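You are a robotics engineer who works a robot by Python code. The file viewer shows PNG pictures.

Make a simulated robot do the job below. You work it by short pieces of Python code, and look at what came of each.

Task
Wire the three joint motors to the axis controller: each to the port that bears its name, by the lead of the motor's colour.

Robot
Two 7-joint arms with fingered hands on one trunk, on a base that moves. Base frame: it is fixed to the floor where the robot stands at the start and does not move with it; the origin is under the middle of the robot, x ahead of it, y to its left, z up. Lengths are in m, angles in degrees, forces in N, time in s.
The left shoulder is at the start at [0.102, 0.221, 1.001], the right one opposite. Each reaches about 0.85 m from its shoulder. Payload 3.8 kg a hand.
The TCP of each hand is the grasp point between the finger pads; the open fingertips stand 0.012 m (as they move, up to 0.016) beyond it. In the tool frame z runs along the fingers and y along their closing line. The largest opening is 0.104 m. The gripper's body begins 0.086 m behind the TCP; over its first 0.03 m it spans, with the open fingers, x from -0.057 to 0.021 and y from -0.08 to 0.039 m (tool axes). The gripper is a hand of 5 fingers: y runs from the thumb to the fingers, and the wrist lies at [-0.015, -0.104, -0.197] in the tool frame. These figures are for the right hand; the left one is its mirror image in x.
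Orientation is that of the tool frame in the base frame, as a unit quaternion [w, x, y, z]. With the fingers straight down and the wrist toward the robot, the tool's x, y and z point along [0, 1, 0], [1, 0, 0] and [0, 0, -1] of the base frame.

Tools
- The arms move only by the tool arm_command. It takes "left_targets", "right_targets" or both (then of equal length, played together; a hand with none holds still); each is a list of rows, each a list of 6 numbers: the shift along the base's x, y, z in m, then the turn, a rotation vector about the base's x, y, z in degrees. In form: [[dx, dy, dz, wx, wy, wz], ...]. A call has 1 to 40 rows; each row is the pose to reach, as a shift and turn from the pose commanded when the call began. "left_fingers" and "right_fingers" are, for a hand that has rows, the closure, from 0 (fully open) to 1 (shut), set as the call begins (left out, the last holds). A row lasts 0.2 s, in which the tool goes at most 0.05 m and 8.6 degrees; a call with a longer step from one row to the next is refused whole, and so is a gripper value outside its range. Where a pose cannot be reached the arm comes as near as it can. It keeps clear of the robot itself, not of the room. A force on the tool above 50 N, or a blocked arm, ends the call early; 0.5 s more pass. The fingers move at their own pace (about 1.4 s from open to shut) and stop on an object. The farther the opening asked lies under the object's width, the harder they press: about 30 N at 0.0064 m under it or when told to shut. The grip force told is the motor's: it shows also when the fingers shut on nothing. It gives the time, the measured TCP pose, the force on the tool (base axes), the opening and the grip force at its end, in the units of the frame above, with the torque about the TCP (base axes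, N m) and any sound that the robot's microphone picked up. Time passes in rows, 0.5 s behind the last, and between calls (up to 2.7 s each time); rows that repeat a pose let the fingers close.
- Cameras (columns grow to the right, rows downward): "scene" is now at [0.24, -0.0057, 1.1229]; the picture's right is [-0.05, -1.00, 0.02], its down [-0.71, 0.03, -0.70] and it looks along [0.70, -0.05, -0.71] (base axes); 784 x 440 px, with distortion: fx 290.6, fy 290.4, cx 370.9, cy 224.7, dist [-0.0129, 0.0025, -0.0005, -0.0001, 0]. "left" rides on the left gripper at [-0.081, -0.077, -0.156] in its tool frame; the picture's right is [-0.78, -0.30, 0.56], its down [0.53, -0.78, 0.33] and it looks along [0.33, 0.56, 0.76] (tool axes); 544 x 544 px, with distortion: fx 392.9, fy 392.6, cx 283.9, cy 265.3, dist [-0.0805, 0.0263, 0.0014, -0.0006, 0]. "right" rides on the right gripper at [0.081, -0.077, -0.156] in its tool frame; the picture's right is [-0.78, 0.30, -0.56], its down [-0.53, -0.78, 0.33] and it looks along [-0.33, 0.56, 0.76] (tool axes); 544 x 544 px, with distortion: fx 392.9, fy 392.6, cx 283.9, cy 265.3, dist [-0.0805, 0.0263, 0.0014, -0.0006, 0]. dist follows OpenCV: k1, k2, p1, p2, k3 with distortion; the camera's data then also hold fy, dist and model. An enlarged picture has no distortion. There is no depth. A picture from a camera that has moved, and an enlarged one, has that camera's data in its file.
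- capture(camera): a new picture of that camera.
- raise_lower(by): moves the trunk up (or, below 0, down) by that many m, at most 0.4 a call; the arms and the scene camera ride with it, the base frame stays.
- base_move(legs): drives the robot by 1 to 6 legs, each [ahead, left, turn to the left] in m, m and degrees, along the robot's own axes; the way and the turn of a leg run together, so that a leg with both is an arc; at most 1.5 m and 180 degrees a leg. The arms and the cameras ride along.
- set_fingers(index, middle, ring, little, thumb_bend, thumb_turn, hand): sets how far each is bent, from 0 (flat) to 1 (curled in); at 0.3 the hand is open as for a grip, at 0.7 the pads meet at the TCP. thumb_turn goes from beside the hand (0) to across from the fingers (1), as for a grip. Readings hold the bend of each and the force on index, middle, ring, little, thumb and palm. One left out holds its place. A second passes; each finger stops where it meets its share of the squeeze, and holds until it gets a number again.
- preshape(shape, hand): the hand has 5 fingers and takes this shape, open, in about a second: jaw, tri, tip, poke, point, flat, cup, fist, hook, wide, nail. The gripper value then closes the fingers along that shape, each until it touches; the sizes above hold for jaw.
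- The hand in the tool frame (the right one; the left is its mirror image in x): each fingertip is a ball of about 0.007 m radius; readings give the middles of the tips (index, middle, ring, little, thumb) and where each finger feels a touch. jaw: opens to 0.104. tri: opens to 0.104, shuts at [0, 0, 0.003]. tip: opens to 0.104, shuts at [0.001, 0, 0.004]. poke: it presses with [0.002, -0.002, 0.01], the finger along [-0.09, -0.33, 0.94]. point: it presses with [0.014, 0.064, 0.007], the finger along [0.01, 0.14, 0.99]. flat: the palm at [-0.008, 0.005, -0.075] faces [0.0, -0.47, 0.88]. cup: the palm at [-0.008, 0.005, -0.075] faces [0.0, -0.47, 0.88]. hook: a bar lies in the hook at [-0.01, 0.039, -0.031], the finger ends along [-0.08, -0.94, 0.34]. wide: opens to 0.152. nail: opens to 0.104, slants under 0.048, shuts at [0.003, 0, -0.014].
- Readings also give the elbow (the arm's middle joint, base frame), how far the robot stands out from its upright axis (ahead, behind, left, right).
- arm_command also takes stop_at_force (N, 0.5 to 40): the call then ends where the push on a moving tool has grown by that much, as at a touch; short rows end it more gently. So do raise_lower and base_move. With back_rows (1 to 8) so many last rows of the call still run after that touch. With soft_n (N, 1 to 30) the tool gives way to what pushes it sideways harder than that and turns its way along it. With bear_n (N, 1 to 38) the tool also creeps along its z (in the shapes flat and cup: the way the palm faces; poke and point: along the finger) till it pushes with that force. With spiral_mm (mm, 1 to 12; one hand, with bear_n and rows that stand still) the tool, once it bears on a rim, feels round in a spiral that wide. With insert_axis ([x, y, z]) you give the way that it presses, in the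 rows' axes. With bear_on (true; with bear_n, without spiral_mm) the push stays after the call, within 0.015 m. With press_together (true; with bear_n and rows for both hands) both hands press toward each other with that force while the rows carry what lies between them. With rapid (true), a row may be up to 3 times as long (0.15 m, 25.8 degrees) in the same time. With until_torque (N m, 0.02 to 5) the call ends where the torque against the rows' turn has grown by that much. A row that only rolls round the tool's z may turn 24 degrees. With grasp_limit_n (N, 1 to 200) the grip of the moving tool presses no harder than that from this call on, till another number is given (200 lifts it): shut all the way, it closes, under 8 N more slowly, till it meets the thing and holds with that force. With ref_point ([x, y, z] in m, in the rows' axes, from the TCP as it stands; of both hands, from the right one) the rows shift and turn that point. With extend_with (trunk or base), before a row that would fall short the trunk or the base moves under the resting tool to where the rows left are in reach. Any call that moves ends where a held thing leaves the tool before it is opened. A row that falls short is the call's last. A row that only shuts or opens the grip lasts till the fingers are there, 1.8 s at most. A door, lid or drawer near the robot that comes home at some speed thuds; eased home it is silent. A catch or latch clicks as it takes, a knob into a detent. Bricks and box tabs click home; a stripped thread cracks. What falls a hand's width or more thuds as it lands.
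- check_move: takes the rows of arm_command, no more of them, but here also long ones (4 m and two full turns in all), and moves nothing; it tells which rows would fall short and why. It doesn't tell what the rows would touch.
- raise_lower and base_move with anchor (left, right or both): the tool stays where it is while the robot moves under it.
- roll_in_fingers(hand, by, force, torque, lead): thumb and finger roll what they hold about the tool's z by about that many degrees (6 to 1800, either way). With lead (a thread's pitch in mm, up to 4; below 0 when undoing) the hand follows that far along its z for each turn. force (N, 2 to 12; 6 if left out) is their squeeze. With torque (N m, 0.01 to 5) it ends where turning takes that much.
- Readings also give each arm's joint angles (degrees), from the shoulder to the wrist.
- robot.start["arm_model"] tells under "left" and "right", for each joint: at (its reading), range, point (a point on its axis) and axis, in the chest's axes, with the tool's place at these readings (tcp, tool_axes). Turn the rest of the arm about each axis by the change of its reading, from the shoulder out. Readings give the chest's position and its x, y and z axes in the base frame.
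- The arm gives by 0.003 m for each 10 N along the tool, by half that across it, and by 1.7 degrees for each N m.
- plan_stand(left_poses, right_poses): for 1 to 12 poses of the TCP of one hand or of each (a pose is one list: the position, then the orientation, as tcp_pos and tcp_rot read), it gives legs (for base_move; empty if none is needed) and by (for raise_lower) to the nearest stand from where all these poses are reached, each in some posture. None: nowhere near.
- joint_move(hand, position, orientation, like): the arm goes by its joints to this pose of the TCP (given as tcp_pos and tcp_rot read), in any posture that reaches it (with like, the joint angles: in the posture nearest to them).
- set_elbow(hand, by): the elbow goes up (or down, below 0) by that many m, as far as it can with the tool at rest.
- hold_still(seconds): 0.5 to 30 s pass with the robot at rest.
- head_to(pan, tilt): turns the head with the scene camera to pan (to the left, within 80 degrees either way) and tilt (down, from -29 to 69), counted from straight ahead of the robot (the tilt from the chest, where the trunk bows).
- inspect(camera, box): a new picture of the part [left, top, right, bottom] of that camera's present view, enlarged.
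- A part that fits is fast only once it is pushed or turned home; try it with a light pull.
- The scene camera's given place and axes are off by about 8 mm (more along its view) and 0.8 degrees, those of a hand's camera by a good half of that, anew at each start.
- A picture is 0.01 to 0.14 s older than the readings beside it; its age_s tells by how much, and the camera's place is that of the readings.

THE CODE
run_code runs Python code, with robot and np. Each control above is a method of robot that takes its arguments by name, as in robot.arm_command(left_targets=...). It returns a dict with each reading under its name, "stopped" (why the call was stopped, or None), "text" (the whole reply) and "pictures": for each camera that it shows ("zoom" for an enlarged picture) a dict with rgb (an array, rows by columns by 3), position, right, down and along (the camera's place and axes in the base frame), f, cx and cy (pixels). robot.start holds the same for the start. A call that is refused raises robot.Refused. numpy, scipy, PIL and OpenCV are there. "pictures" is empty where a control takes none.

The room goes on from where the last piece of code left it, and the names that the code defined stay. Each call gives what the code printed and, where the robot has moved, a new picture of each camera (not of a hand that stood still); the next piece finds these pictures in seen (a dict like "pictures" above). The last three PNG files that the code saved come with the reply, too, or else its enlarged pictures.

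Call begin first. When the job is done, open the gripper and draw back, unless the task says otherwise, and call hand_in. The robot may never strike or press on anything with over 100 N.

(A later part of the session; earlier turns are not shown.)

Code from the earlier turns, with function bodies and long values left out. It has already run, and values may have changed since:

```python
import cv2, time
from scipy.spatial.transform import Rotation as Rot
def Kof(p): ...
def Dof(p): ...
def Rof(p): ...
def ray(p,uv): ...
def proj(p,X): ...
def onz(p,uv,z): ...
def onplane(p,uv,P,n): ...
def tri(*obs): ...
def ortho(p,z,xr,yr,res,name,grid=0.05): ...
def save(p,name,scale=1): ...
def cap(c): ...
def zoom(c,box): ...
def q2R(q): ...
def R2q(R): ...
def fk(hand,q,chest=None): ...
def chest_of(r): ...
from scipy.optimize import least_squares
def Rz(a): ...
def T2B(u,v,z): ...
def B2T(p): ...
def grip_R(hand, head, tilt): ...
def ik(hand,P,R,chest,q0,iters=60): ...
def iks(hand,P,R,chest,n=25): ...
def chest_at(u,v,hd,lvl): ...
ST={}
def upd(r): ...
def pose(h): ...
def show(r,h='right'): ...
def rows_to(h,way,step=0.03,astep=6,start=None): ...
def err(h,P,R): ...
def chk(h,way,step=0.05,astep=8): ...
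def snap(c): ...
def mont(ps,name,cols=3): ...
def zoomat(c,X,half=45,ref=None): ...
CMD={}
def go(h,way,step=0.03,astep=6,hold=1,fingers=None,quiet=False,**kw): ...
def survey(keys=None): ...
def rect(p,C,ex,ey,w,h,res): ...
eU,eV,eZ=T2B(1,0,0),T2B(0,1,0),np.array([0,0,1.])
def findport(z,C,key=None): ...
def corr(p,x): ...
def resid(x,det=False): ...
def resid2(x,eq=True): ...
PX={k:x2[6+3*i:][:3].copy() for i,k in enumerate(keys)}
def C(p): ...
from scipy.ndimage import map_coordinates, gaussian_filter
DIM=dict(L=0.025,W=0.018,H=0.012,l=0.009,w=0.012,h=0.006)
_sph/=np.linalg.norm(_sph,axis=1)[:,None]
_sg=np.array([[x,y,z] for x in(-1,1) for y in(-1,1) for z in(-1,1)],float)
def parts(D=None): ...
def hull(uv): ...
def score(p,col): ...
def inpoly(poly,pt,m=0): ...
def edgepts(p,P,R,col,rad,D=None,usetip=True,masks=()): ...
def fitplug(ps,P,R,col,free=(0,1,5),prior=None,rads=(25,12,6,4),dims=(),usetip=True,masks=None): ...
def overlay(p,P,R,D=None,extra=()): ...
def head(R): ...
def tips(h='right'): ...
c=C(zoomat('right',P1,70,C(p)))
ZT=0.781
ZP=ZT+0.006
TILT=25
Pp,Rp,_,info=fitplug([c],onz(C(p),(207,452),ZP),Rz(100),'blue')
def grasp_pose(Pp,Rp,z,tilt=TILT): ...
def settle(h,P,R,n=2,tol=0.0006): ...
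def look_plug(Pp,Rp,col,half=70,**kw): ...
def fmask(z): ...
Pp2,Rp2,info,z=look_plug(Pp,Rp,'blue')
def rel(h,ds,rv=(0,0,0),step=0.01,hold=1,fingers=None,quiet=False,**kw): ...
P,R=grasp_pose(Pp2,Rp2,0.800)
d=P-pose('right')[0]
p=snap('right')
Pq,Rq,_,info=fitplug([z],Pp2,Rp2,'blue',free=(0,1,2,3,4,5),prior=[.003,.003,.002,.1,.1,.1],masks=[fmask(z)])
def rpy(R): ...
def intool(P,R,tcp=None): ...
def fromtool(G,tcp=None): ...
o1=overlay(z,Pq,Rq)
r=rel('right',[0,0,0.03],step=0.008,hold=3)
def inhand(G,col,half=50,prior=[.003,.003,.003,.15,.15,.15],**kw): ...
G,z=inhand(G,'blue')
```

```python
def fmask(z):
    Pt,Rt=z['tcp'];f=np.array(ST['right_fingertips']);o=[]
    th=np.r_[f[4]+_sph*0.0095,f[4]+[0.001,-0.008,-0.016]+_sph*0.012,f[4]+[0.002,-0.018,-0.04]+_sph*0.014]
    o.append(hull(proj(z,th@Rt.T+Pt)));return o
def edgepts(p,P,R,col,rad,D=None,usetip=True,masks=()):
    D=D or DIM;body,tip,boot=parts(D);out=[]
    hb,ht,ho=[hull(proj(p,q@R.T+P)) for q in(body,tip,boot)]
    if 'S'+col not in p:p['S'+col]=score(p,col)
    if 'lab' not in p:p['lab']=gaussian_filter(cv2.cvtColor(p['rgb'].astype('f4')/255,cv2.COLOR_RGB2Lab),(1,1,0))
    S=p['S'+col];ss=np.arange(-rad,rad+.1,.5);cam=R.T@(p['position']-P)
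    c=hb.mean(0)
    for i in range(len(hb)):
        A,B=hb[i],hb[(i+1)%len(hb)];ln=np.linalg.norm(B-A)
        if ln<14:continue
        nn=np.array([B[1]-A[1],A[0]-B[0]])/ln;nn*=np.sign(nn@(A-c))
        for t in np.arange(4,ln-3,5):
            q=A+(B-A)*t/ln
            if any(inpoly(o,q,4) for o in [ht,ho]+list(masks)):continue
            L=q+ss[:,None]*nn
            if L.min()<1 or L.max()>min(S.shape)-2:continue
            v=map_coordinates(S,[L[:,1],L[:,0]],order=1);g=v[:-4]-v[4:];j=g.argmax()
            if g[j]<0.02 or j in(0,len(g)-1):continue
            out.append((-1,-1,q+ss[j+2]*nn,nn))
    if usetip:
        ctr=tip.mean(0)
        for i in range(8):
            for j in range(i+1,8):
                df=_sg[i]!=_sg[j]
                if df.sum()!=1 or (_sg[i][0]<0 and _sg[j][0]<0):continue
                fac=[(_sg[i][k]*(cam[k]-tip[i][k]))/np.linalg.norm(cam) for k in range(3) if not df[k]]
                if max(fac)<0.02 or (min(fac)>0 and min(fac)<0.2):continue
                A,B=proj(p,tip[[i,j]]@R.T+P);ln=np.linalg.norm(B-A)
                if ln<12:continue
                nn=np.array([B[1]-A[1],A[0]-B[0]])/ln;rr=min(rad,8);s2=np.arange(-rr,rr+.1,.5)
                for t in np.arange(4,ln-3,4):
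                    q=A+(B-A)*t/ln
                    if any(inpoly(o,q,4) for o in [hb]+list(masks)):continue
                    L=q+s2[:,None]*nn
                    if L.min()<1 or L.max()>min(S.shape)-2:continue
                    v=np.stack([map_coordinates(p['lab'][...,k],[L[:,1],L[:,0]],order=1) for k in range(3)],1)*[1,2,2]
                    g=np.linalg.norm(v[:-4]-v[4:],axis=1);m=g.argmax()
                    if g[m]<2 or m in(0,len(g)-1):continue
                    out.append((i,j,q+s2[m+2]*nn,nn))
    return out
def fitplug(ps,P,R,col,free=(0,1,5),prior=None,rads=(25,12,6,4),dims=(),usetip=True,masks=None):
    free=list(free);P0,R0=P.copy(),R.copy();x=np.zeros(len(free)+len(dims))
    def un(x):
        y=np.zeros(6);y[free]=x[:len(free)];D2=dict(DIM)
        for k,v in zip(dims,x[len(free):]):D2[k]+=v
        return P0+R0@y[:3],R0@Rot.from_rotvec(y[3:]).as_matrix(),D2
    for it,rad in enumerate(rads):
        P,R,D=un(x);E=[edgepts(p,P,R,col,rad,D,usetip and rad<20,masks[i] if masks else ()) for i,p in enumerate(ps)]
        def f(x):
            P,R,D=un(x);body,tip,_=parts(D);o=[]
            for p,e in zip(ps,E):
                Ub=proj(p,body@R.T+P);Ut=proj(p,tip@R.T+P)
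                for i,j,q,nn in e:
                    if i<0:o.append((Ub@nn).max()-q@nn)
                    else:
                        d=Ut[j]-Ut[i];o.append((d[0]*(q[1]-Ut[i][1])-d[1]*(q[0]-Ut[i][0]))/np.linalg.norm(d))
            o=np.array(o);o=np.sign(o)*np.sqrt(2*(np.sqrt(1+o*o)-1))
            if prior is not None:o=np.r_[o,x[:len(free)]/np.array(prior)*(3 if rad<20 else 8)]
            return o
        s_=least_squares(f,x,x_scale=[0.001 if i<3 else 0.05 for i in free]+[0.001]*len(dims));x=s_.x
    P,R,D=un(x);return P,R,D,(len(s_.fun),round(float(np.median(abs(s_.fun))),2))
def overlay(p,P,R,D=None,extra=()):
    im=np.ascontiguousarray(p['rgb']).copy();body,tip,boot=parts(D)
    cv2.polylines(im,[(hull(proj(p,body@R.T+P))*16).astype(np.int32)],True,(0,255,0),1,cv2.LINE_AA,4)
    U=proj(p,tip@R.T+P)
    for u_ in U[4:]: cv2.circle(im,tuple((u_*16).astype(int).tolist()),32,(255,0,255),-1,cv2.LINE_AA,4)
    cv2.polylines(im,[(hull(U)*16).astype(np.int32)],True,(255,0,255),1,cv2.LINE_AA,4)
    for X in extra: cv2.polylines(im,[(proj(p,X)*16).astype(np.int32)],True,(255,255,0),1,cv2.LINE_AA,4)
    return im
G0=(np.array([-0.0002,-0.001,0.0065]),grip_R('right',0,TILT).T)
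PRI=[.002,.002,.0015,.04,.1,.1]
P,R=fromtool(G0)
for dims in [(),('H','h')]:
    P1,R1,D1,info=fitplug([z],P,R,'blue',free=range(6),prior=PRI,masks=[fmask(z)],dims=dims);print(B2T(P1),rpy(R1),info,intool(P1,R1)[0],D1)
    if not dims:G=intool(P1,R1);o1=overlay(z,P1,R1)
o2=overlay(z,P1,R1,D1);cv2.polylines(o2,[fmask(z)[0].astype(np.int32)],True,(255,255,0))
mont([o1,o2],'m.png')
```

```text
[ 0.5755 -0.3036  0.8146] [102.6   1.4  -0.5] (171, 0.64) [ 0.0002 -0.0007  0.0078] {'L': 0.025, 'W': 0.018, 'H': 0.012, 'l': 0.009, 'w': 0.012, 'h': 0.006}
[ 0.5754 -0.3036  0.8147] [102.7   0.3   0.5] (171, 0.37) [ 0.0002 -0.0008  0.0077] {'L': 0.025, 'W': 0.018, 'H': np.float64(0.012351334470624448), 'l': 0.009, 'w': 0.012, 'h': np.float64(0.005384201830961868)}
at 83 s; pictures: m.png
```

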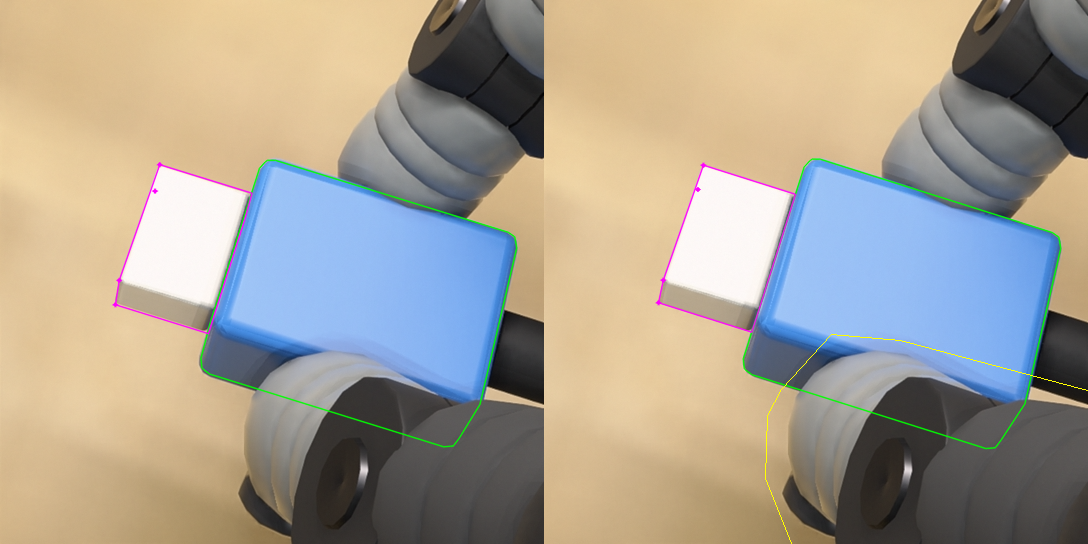

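```python
HF=6.4;RF=Rz(HF);fU,fV=RF[:,0],RF[:,1]
def tool_for(Pplug,Rplug,G): 
    Rt=Rplug@G[1].T;return Pplug-Rt@G[0],Rt
def front_of(key,gap,dz=0,dv=0): return PX[key]-fU*(0.0215+gap)+fV*dv+[0,0,dz]
G=(G[0],Rot.from_matrix(G[1]).as_matrix())
way=[(T2B(0.60,-0.32,0.85),None),tool_for(T2B(0.69,-0.37,0.85),Rz(55),G),tool_for(T2B(0.76,-0.42,0.835),Rz(12),G),tool_for(front_of('cE',0.015),RF,G)]
chk('right',way)
go('right',way,step=0.02,astep=5,hold=3)
def both(key,G,col,half=62,prior=PRI):
    P,R=fromtool(G);p=snap('right');mid=(P+PX[key])/2
    z=C(zoomat('right',mid,half,C(p)))
    P,R,_,info=fitplug([z],P,R,col,free=range(6),prior=prior,masks=[fmask(z)],rads=(14,8,5,4))
    G2=intool(P,R);X,mx,im=findport(z,PX[key],key)
    T=P+R[:,0]*0.0215
    print('plug ypr',rpy(R),info,'in tool',G2[0]*1000,'| tip-port nominal (u,v,z) mm',RF.T@(T-PX[key])*1000,'| port seen-nominal',RF.T@(X-PX[key])*1000,round(mx,2))
    box=np.array([X+fV*a_+eZ*b_ for a_,b_ in((.0065,.0035),(-.0065,.0035),(-.0065,-.0035),(.0065,-.0035))])
    return G2,z,X,T,overlay(z,P,R,extra=[box])
G2,z,X,T,o=both('cE',G,'blue');mont([o],'m.png')
```

```text
every row is in reach
right fingertips at the last pose, as now bent (base frame): [[0.827, -0.339, 0.824], [0.789, -0.327, 0.876], [0.772, -0.326, 0.875], [0.759, -0.326, 0.874], [0.825, -0.311, 0.825]]
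t 88.1 stop None | right pos [0.8224, -0.3254, 0.826] F [-0.1, 0.5, 0.3] T [0.0, 0.04, -0.03] w 0.0126 gf 9.4 ff [8.8, 0.0, 0.0, 0.0, 8.8, 0.0] q [41, 14, -38, 84, -14, -105, 126] ["right joints allow a turn about the tool's z of: [90.0, -140.0]"]
   T-pos [ 0.7781 -0.4205  0.826 ] err(T) [ 0.0005 -0.003  -0.0007] [-0.05 -0.01 -0.03] elbow [ 0.41 -0.49  0.95]
plug ypr [ 5.1 -1.  -0.4] (125, 0.4) in tool [-0.6639 -0.0594  7.8357] | tip-port nominal (u,v,z) mm [-16.2613   1.8681   0.603 ] | port seen-nominal [ 0.0188 -2.6999 -1.7   ] 0.89
at 88 s; pictures: scene, right, m.png
```

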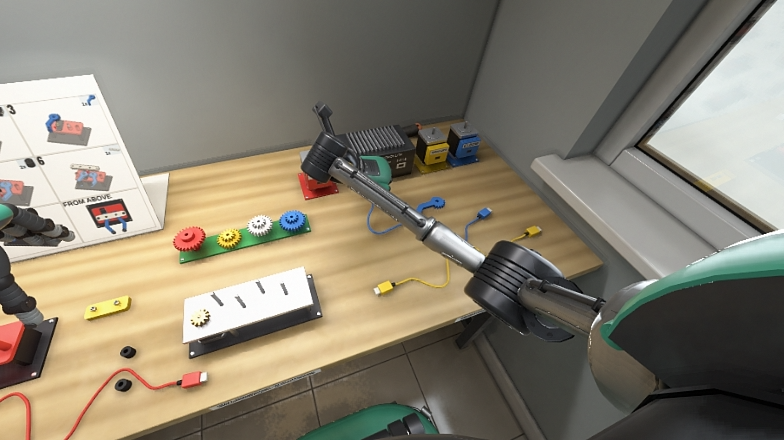

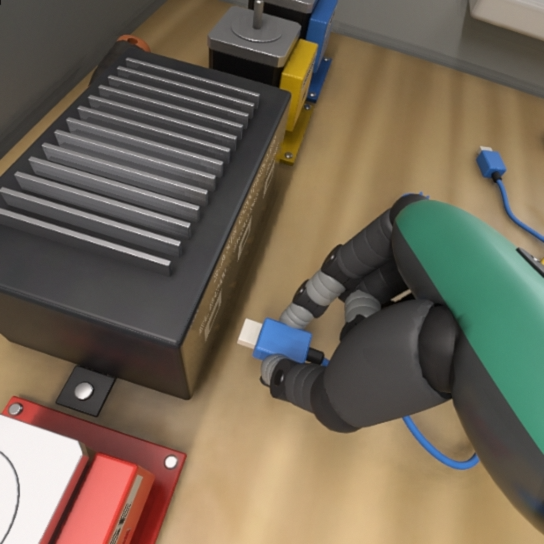

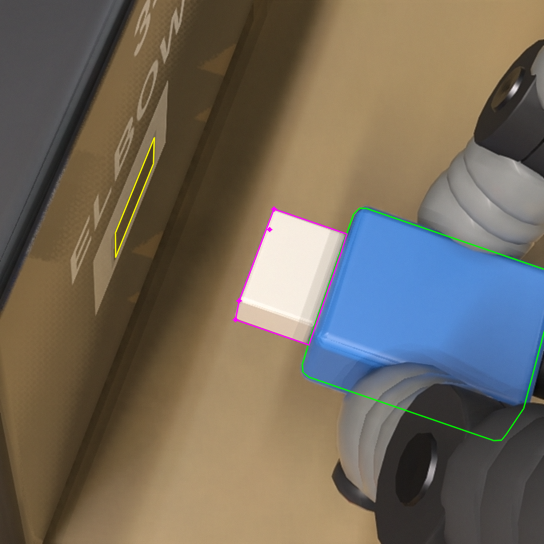

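```python
def cam_mount(h):
    p=robot.start['pictures'][h];Pt=np.array(robot.start[h+'_tcp_pos']);Rt=q2R(robot.start[h+'_tcp_rot'])
    return np.array([-0.081 if h=='left' else 0.081,-0.077,-0.156]),Rt.T@Rof(p)
def look_pose(h,Cc,Tg,px,roll):
    t,Rc=cam_mount(h);dt=Rc@np.array([(px[0]-283.9)/392.9,(px[1]-265.3)/392.9,1]);dt/=np.linalg.norm(dt)
    dw=(Tg-Cc)/np.linalg.norm(Tg-Cc)
    R0,_=Rot.align_vectors([dw,[0,0,-1.]],[dt,[0,0,1.]],weights=[1e6,1]);R=Rot.from_rotvec(dw*np.radians(roll)).as_matrix()@R0.as_matrix()
    return Cc-R@t,R
Cc=T2B(0.70,-0.06,0.97)
for px in [(380,120),(420,250),(300,100)]:
  for roll in (-60,-30,0,30,60):
    P,R=look_pose('left',Cc,PX['cS'],px,roll)
    q,e,pts=ik('left',P,R,chest_of(ST),ST['left_joint angles'])
    print(px,roll,'tcp',B2T(P).round(2),'z',B2T(R[:,2]).round(2),'wrist',B2T(pts[5]).round(2),'elb',B2T(pts[3]).round(2),q.round(0),round(e,3))
```

```text
(380, 120) -60 tcp [ 0.72 -0.17  0.82] z [-0.44 -0.7  -0.57] wrist [0.73 0.03 0.91] elb [0.4  0.07 0.94] [ 38.  14. -18.  62.  85. -73. -17.] 0.0
(380, 120) -30 tcp [ 0.78 -0.16  0.83] z [-0.21 -0.54 -0.81] wrist [0.76 0.02 0.95] elb [0.44 0.07 0.98] [ 48.  15. -25.  54.  87. -69. -45.] 0.0
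(380, 120) 0 tcp [ 0.82 -0.16  0.86] z [ 0.12 -0.42 -0.9 ] wrist [0.78 0.01 0.99] elb [0.45 0.08 1.  ] [ 53.  17. -30.  56.  90. -64. -68.] 0.0
(380, 120) 30 tcp [ 0.84 -0.17  0.91] z [ 0.47 -0.35 -0.81] wrist [ 0.77 -0.01  1.04] elb [0.45 0.1  1.01] [ 56.  22. -38.  65.  93. -56. -88.] 0.0
(380, 120) 60 tcp [ 0.84 -0.19  0.96] z [ 0.74 -0.36 -0.57] wrist [ 0.73 -0.03  1.07] elb [0.45 0.13 1.03] [  59.   31.  -50.   79.  101.  -43. -109.] 0.0
(420, 250) -60 tcp [ 0.78 -0.19  0.85] z [-0.17 -0.84 -0.51] wrist [0.73 0.02 0.91] elb [0.4  0.05 0.94] [ 38.  11. -15.  60.  94. -61. -31.] 0.0
(420, 250) -30 tcp [ 0.81 -0.19  0.88] z [-0.03 -0.74 -0.67] wrist [0.77 0.02 0.94] elb [0.44 0.05 0.97] [ 48.  11. -20.  51. 101. -64. -61.] 0.0
(420, 250) 0 tcp [ 0.82 -0.2   0.91] z [ 0.19 -0.66 -0.73] wrist [0.78 0.01 0.99] elb [0.46 0.06 1.  ] [ 53.  13. -26.  52. 106. -67. -86.] 0.0
(420, 250) 30 tcp [ 0.81 -0.22  0.95] z [ 0.41 -0.62 -0.67] wrist [ 0.77 -0.01  1.03] elb [0.46 0.08 1.  ] [  55.   18.  -34.   62.  108.  -66. -106.] 0.0
(420, 250) 60 tcp [ 0.78 -0.23  0.97] z [ 0.59 -0.62 -0.51] wrist [ 0.74 -0.03  1.07] elb [0.45 0.11 1.01] [  56.   26.  -43.   76.  110.  -61. -125.] 0.0
(300, 100) -60 tcp [ 0.7  -0.18  0.82] z [-0.55 -0.6  -0.58] wrist [0.75 0.02 0.91] elb [0.42 0.06 0.96] [ 44.  13. -22.  54.  89. -82. -27.] 0.0
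(300, 100) -30 tcp [ 0.76 -0.17  0.82] z [-0.3  -0.43 -0.85] wrist [0.78 0.01 0.95] elb [0.46 0.06 0.99] [ 53.  13. -28.  48.  87. -77. -52.] 0.0
(300, 100) 0 tcp [ 0.81 -0.16  0.85] z [ 0.08 -0.28 -0.96] wrist [ 0.79 -0.    1.  ] elb [0.46 0.07 1.01] [ 57.  16. -35.  53.  85. -70. -72.] 0.0
(300, 100) 30 tcp [ 0.84 -0.17  0.89] z [ 0.48 -0.21 -0.85] wrist [ 0.77 -0.03  1.05] elb [0.46 0.09 1.02] [ 58.  22. -42.  66.  85. -59. -87.] 0.0
(300, 100) 60 tcp [ 0.84 -0.19  0.94] z [ 0.79 -0.22 -0.58] wrist [ 0.73 -0.05  1.07] elb [0.46 0.14 1.04] [  62.   32.  -56.   81.   86.  -43. -101.] 0.0
at 88 s; pictures: none, as the robot has not moved
```

```python
upd(robot.preshape(shape='fist',hand='left'))
LP=look_pose('left',T2B(0.69,-0.07,0.97),PX['cS'],(430,250),15);print(B2T(LP[0]),B2T(pose('left')[0]))
go('left',[(LP[0]+[0,0,0.03]-0.05*eU,LP[1]),LP],hold=2)
def sideview(key,half=30):
    p=cap('left');return zoomat('left',PX[key]-fU*0.008,half,p)
zl=sideview('cE',40)
```

```text
[ 0.8126 -0.2127  0.9323] [0.6071 0.0535 0.9711]
t 94.0 stop None | left pos [0.8319, -0.1168, 0.9307] F [-0.1, -0.1, -0.5] T [-0.01, 0.0, -0.03] w 0.0 gf 0.0 ff [0.0, 0.0, 0.1, 0.0, 0.0, 0.1] q [50, 12, -22, 61, 99, -66, -92] ["left joints allow a turn about the tool's z of: [50.0, -120.0]"]
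   T-pos [ 0.8122 -0.2145  0.9307] err(T) [0.0004 0.0018 0.0016] [ 0.13 -0.   -0.08] elbow [0.45 0.06 0.98]
at 94 s; pictures: scene, left, 148_zoom.png
```

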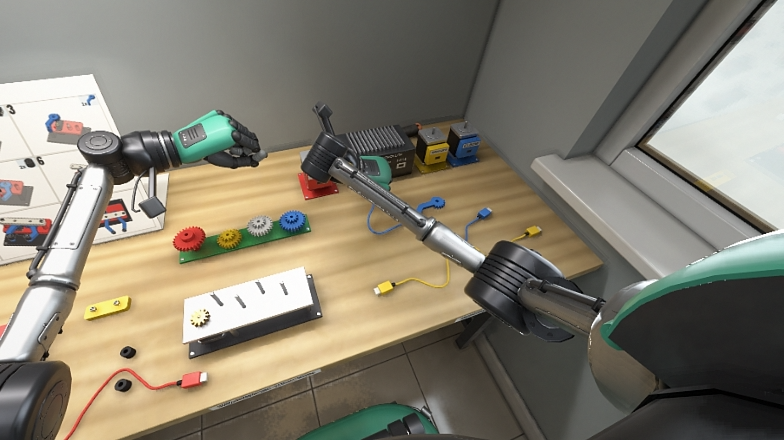

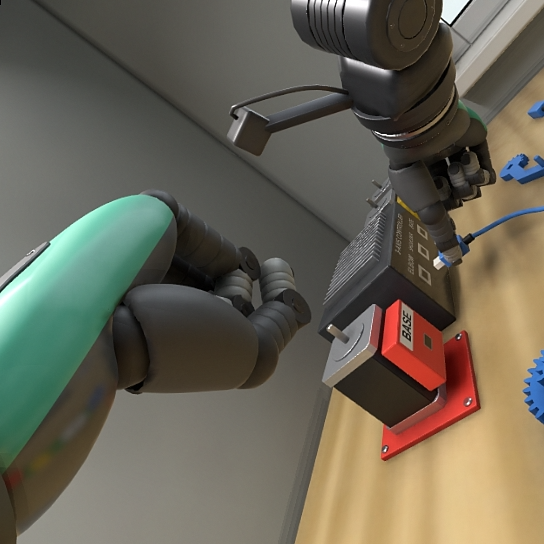

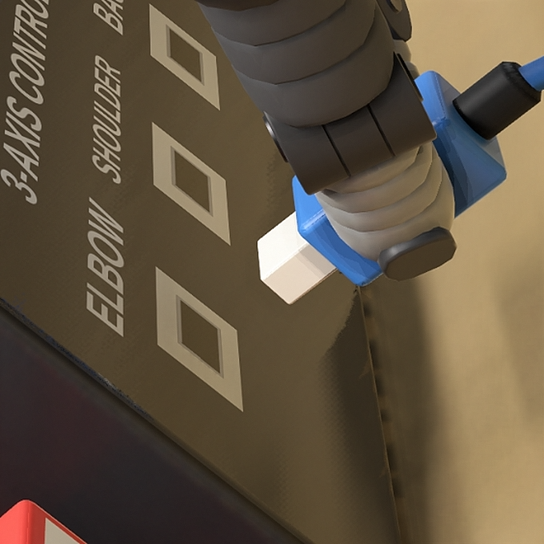

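```python
def anchor(z,key,guess=None):
    X,mx,im=findport(z,PX[key] if guess is None else guess,key)
    d=(X-z['position']);d/=np.linalg.norm(d);s_=PX[key]-X;s_-=d*(s_@d)
    q=dict(z);q['position']=z['position']+s_;return q,s_,mx
LS={'s':np.zeros(3)}
def align_view(key,G,col,prior=[.003,.003,.003,.04,.1,.1],useleft=True,hr=62,hl=32,name='m.png'):
    tcp=pose('right');P,R=fromtool(G);mid=(P+PX[key])/2
    zr=C(zoomat('right',mid,hr,C(snap('right'))));zr,sr,m1=anchor(zr,key);zr['tcp']=(tcp[0]+sr,tcp[1]);ps=[zr];P=P+sr;sc=[m1]
    if useleft:
        p=cap('left');p['position']=p['position']+LS['s'];zl=zoomat('left',mid,hl,p);zl['position']=zl['position']+LS['s']
        zl,sl,m2=anchor(zl,key);LS['s']=LS['s']+sl;zl['tcp']=zr['tcp'];ps.append(zl);sc.append(m2)
    P,R,_,info=fitplug(ps,P,R,col,free=range(6),prior=prior,masks=[fmask(q) for q in ps],rads=(19,12,8,5,4))
    T=P+R[:,0]*0.0215;e=RF.T@(T-PX[key]);G2=intool(P,R,zr['tcp'])
    print('ypr rel',rpy(RF.T@R),info,'tip-port (u,v,z) mm',(e*1000).round(1),'in tool',(G2[0]*1000).round(1),'shiftR',(RF.T@sr*1000).round(1),np.round(sc,2))
    X=PX[key];box=np.array([X+fV*a_+eZ*b_ for a_,b_ in((.0065,.0035),(-.0065,.0035),(-.0065,-.0035),(.0065,-.0035))])
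    mont([overlay(q,P,R,extra=[box]) for q in ps],name)
    return e,P,R,G2,ps
e,P,R,G2,ps=align_view('cE',G,'blue')
```

```text
ypr rel [ 0.8 -3.3 -0.3] (203, 0.51) tip-port (u,v,z) mm [-16.1   5.    1.8] in tool [-0.3 -0.5  7. ] shiftR [ 0.4  1.7 -0.7] [0.89 0.95]
at 94 s; pictures: m.png
```

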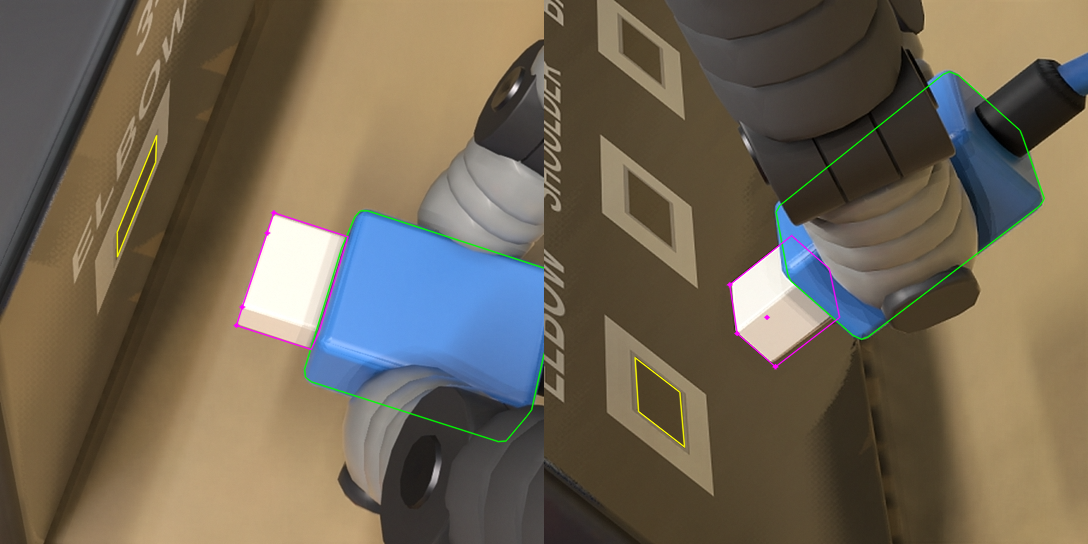

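```python
DIM['h']=0.0053
def correct(e,P,R,G2,gap,rot=True,gain=1.0,**kw):
    T=P+R[:,0]*0.0215;Rt=R@G2[1].T;Pt=P-Rt@G2[0]
    rv=Rot.from_matrix(RF@R.T).as_rotvec()*(1 if rot else 0)
    d=RF@(np.array([-gap-e[0],-e[1]*gain,-e[2]*gain]))
    dP=(T+d)+Rot.from_rotvec(rv).as_matrix()@(Pt-T)-Pt
    print('move',(RF.T@dP*1000).round(1),np.degrees(RF.T@rv).round(1))
    return rel('right',dP,rv=np.degrees(rv),step=0.005,hold=2,**kw)
G=G2
correct(e,P,R,G2,0.003,stop_at_force=3)
e,P,R,G2,ps=align_view('cE',G,'blue',hr=55,hl=28)
```

```text
move [13.4 -4.7 -0.4] [ 0.2  3.3 -0.8]
t 95.5 stop None | right pos [0.837, -0.329, 0.8248] F [0.3, -0.5, 0.0] T [-0.02, 0.0, -0.01] w 0.0126 gf 9.1 ff [8.6, 0.1, 0.0, 0.0, 8.8, 0.0] q [44, 12, -37, 77, -13, -105, 124] ["right joints allow a turn about the tool's z of: [80.0, -140.0]"]
   T-pos [ 0.7922 -0.4258  0.8248] F(T) [-0.2  0.2 -0.2]
ypr rel [-2.2  1.9  0.5] (175, 0.87) tip-port (u,v,z) mm [-3.1  9.3 -6.8] in tool [-0.5 -0.9  6.8] shiftR [-0.3 12.1 -6. ] [0.36 0.56]
at 96 s; pictures: scene, right, m.png
```

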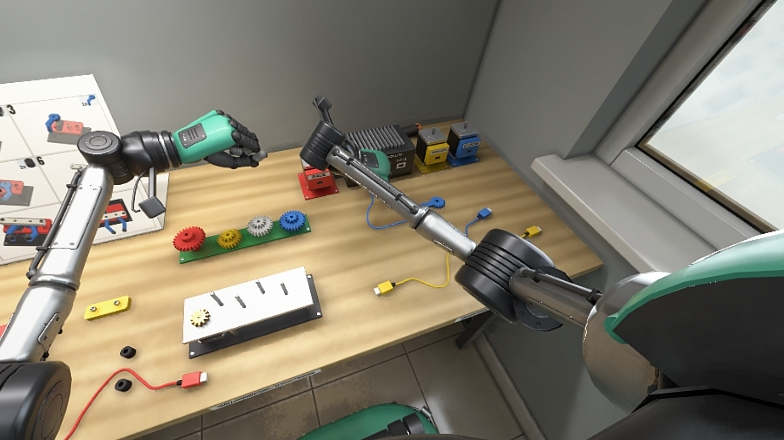

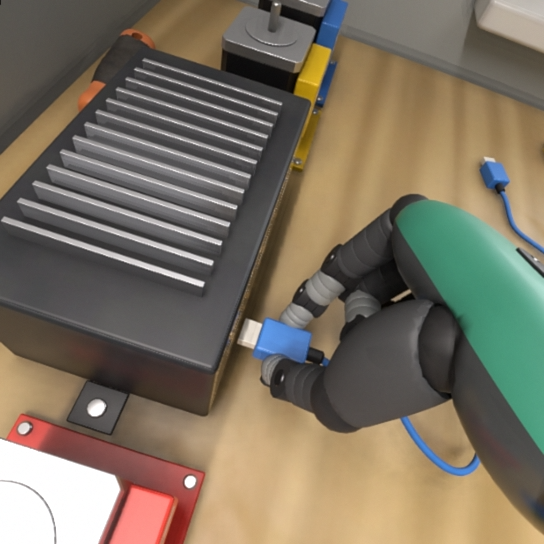

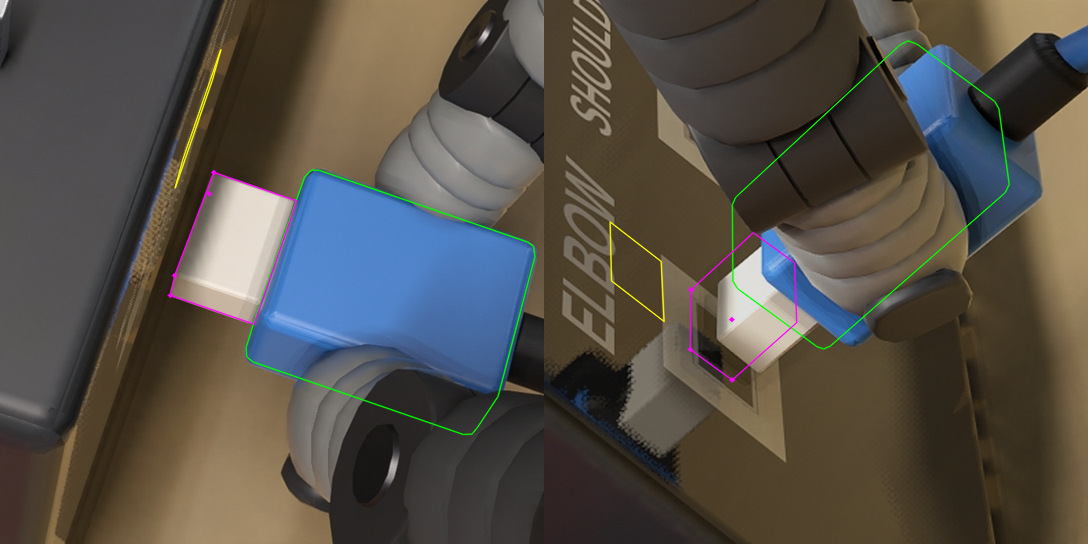

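```python
def lock_left(key,z=None):
    if z is None:
        p=cap('left');z=zoomat('left',PX[key],32,p)
    q,s_,m=anchor(z,key);print('left lock shift',s_*1000,round(m,2))
    LS['cam']={k:np.array(q[k]) for k in('position','right','down','along')};return q
lock_left('cE',zl)
def leftzoom(X,half=28):
    p=cap('left');p.update(LS['cam']);z=zoomat('left',X,half,p);z.update(LS['cam']);return z
def near_view(key,G,col,Pp,Rp,name='m.png'):
    # Pp,Rp: dead-reckoned plug pose
    zl=leftzoom((Pp+PX[key])/2);Rt=Rp@G[1].T;zl['tcp']=(Pp-Rt@G[0],Rt)
    P,R,_,info=fitplug([zl],Pp,Rp,col,free=range(6),prior=[.002,.0004,.002,.02,.05,.01],masks=[fmask(zl)],rads=(14,8,5,4))
    T=P+R[:,0]*0.0215;e=RF.T@(T-PX[key])
    print('ypr rel',rpy(RF.T@R),info,'tip-port (u,v,z) mm',(e*1000).round(1))
    X=PX[key];box=np.array([X+fV*a_+eZ*b_ for a_,b_ in((.0065,.0035),(-.0065,.0035),(-.0065,-.0035),(.0065,-.0035))])
    zr=C(zoomat('right',fromtool(G)[0]+fU*0.012,50,C(snap('right'))))
    mont([overlay(zr,*fromtool(G)),overlay(zl,P,R,extra=[box])],name)
    return e,P,R
e,P,R=near_view('cE',G,'blue',front_of('cE',0.003),RF)
```

```text
left lock shift [-5.0638 -2.3518 -0.6732] 0.95
ypr rel [-0.2 -1.2 -0.5] (61, 0.68) tip-port (u,v,z) mm [-2.7 -0.2  0.9]
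at 96 s; pictures: m.png
```

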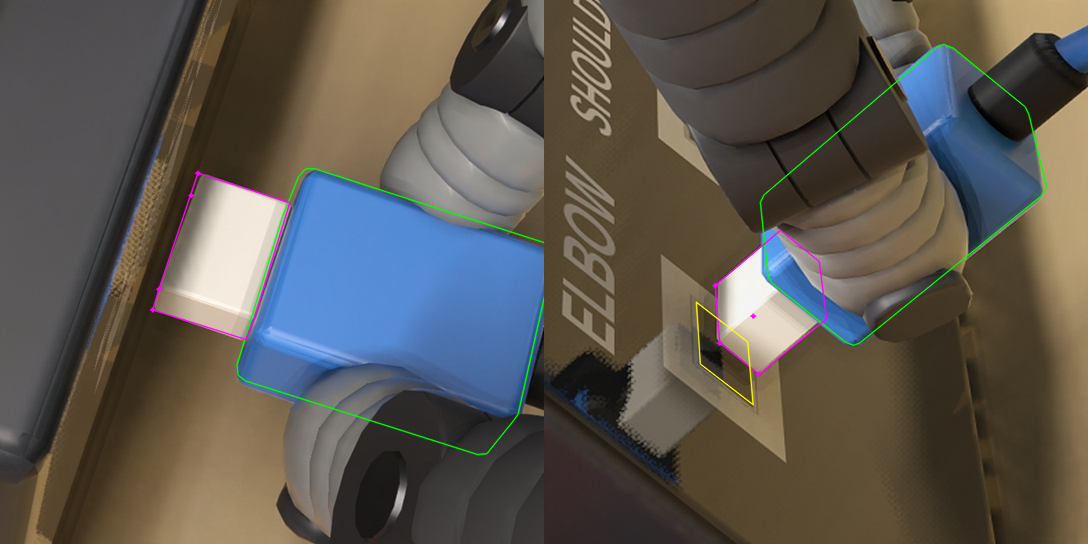

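```python
rel('right',RF@np.array([0.0005,0.0002,-0.0008]),hold=1,quiet=True)
p0=pose('right')[0]
r=rel('right',fU*0.013,step=0.001,stop_at_force=4,hold=2)
print('went',RF.T@(pose('right')[0]-p0)*1000);print(r['text'][-300:])
dd=(RF.T@(pose('right')[0]-p0))[0]
e,P,R=near_view('cE',G,'blue',front_of('cE',0.0022-dd),RF)
```

```text
t 98.0 stop stopped in row 6 (right hand): the force on the tool changed by as much as was asked; the commanded pose now lies on the row's line, as far along as the tool got | right pos [0.8411, -0.329, 0.8242] F [-1.8, -0.4, -0.1] T [0.02, 0.01, -0.01] w 0.0112 gf 18.1 ff [17.4, 0.1, 0.0, 0.0, 17.2, 0.1] q [45, 12, -37, 76, -13, -104, 124] ["right joints allow a turn about the tool's z of: [80.0, -140.0]", "stopped in row 6 (right hand): the force on the tool changed by as much as was asked; the commanded pose now lies on the row's line, as far along as the tool got"]
   T-pos [ 0.7962 -0.4263  0.8242] F(T) [-1.8 -0.2 -0.1]
went [ 3.3129 -0.0697 -2.3   ]
0.1926, 1.1766]
chest axes: [[0.9866, 0.1171, -0.1134], [-0.1179, 0.993, -0.0001], [0.1126, 0.0135, 0.9935]]
head pan, tilt: [-20.0, 45.0]
stopped in row 6 (right hand): the force on the tool changed by as much as was asked; the commanded pose now lies on the row's line, as far along as the tool got
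ypr rel [ 0.  -1.   0.5] (112, 0.72) tip-port (u,v,z) mm [0.1 0.2 0.9]
at 98 s; pictures: scene, right, m.png
```

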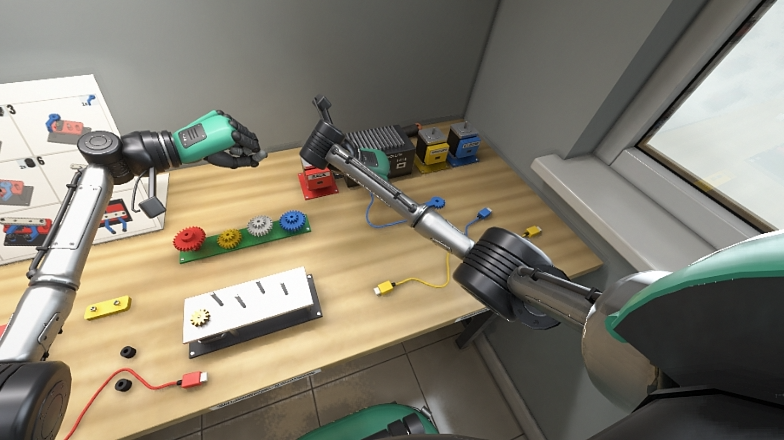

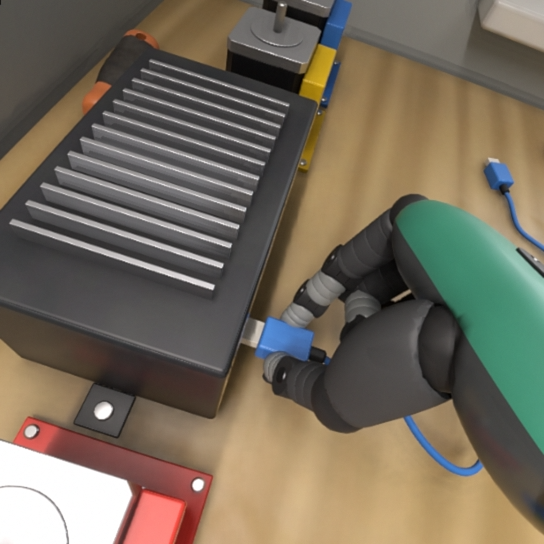

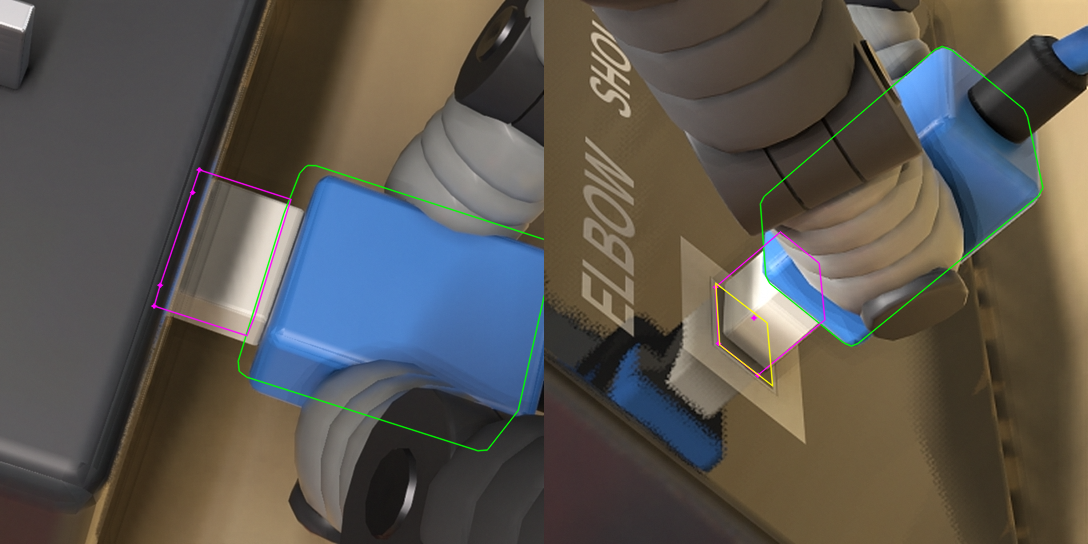

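```python
rel('right',RF@np.array([-0.002,0,-0.001]),hold=2,quiet=True)
e,P,R=near_view('cE',G,'blue',front_of('cE',0.001),RF,'m0.png')
r=rel('right',fU*0.013,step=0.001,stop_at_force=4,hold=2)
e,P,R=near_view('cE',G,'blue',front_of('cE',0.0),RF)
```

```text
ypr rel [ 0.  -1.2  0.8] (93, 0.67) tip-port (u,v,z) mm [ 0.3  0.1 -0.1]
t 100.4 stop stopped in row 4 (right hand): the force on the tool changed by as much as was asked; the commanded pose now lies on the row's line, as far along as the tool got | right pos [0.8403, -0.3299, 0.8236] F [-2.0, -0.1, 1.0] T [0.0, 0.01, -0.02] w 0.0124 gf 13.5 ff [12.0, 0.0, 0.0, 0.0, 12.1, 0.0] q [45, 12, -37, 76, -13, -104, 124] ["right joints allow a turn about the tool's z of: [80.0, -140.0]", "stopped in row 4 (right hand): the force on the tool changed by as much as was asked; the commanded pose now lies on the row's line, as far along as the tool got"]
   T-pos [ 0.7953 -0.4271  0.8236] F(T) [-2.   0.1  1. ]
ypr rel [ 0.  -2.1  0.7] (86, 0.66) tip-port (u,v,z) mm [0.4 0.1 0.2]
at 100 s; pictures: scene, m0.png, m.png
```

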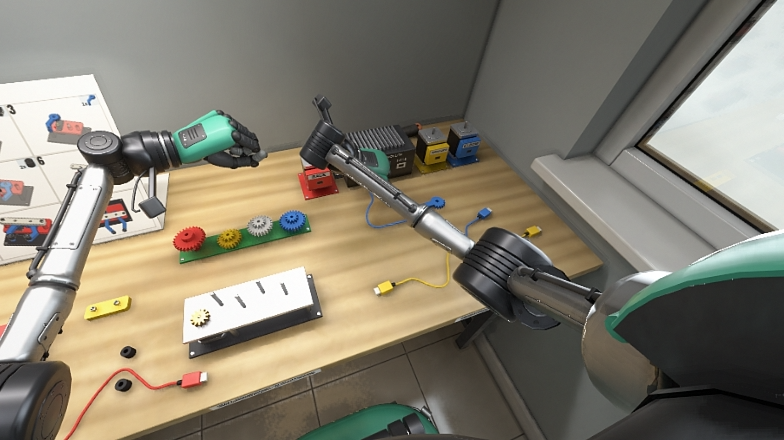

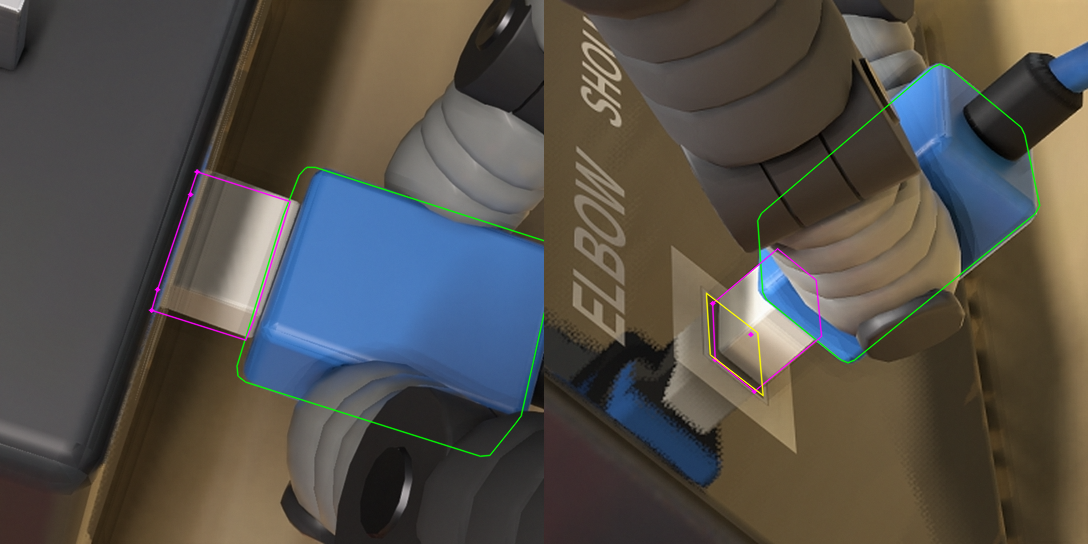

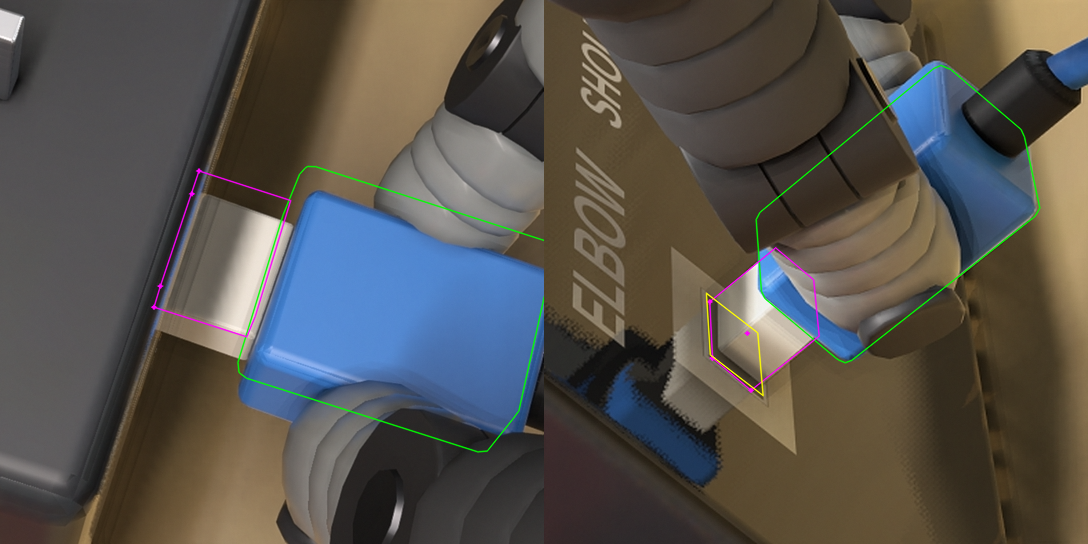

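```python
print(ST['right_fingertips'],ST.get('right_touch'))
zz=leftzoom(PX['cE'],16);save(zz,'a.png',1.6);zz0=zz
zs=zoomat('scene',PX['cE'],30)
```

```text
[[0.0009, 0.0122, 0.0034], [-0.0086, -0.0022, -0.0587], [-0.0256, -0.0036, -0.0665], [-0.0366, -0.0053, -0.071], [0.001, -0.0153, 0.0036]] [[0.0001, 0.0084, 0.0042], None, None, None, [0.0006, -0.0099, 0.003]]
at 100 s; pictures: a.png
```

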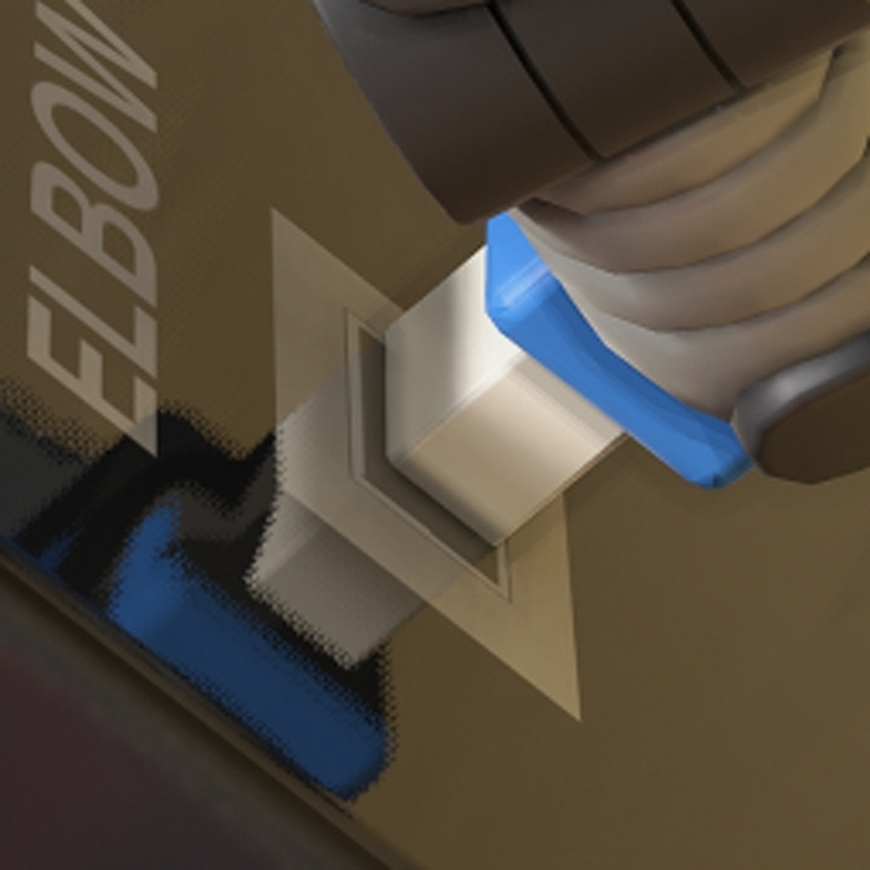

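```python
def tcp_of(p,h='right'):
    t,Rc=cam_mount(h);Rt=Rof(p)@Rc.T;U,_,Vt=np.linalg.svd(Rt);Rt=U@Vt;return np.array(p['position'])-Rt@t,Rt
rel('right',[RF@np.array([-0.003,0,0]),RF@np.array([-0.003,0.0018,0.0004])],hold=2,quiet=True)
r=rel('right',fU*0.014,step=0.001,stop_at_force=4,hold=2)
zz=leftzoom(PX['cE'],16);save(zz,'a.png',1.6)
```

```text
t 103.3 stop stopped in row 6 (right hand): the force on the tool changed by as much as was asked; the commanded pose now lies on the row's line, as far along as the tool got | right pos [0.8424, -0.3274, 0.8267] F [-0.2, -0.5, -0.5] T [-0.02, 0.01, 0.01] w 0.0123 gf 14.8 ff [14.4, 0.0, 0.0, 0.1, 13.8, 0.0] q [45, 11, -37, 75, -13, -104, 124] ["right joints allow a turn about the tool's z of: [80.0, -140.0]", "stopped in row 6 (right hand): the force on the tool changed by as much as was asked; the commanded pose now lies on the row's line, as far along as the tool got"]
   T-pos [ 0.7977 -0.4248  0.8267] F(T) [-0.3 -0.5 -0.5]
at 103 s; pictures: scene, a.png
```

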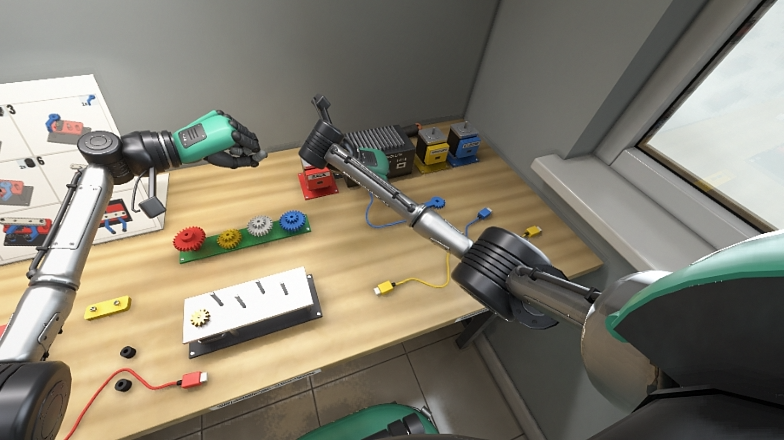

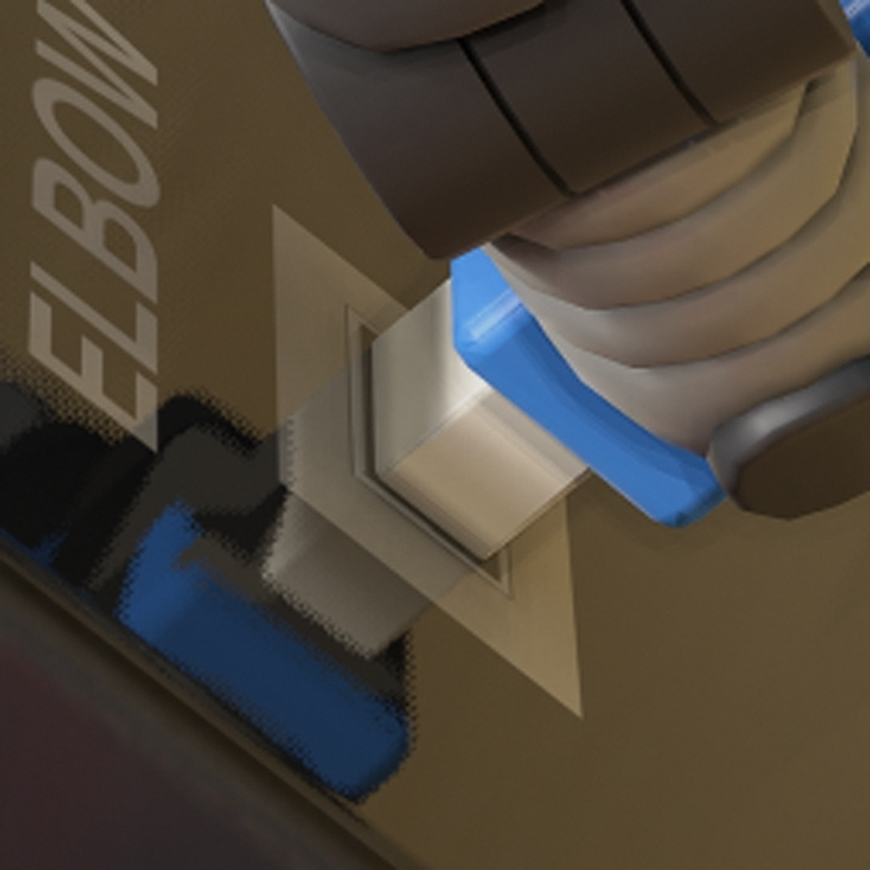

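```python
r=rel('right',fU*0.013,step=0.001,stop_at_force=12,hold=2)
print(r['right_fingertips'],r.get('right_touch'))
def two(key,hr=50,hl=24,name='m.png'):
    zr=C(zoomat('right',PX[key]-fU*0.012,hr,C(snap('right'))));zl=leftzoom(PX[key]-fU*0.008,hl);mont([zr,zl],name);return zr,zl
two('cE');
```

```text
t 106.4 stop stopped in row 13 (right hand): the force on the tool changed by as much as was asked; the commanded pose now lies on the row's line, as far along as the tool got | right pos [0.8483, -0.3274, 0.824] F [-3.4, 0.9, -0.2] T [-0.05, -0.01, 0.01] w 0.0102 gf 20.0 ff [19.0, 0.0, 0.1, 0.0, 20.0, 0.0] q [46, 10, -37, 73, -13, -103, 124] ["right joints allow a turn about the tool's z of: [70.0, -130.0]", "stopped in row 13 (right hand): the force on the tool changed by as much as was asked; the commanded pose now lies on the row's line, as far along as the tool got"]
   T-pos [ 0.8036 -0.4255  0.824 ] F(T) [-3.3  1.3 -0.2]
[[0.0022, 0.0123, 0.0039], [-0.0092, -0.0033, -0.0591], [-0.0256, -0.0036, -0.0665], [-0.0366, -0.0053, -0.071], [0.0018, -0.0142, 0.0017]] [[0.0018, 0.0083, 0.0042], None, None, None, [0.0016, -0.009, 0.0033]]
at 106 s; pictures: scene, right, m.png
```

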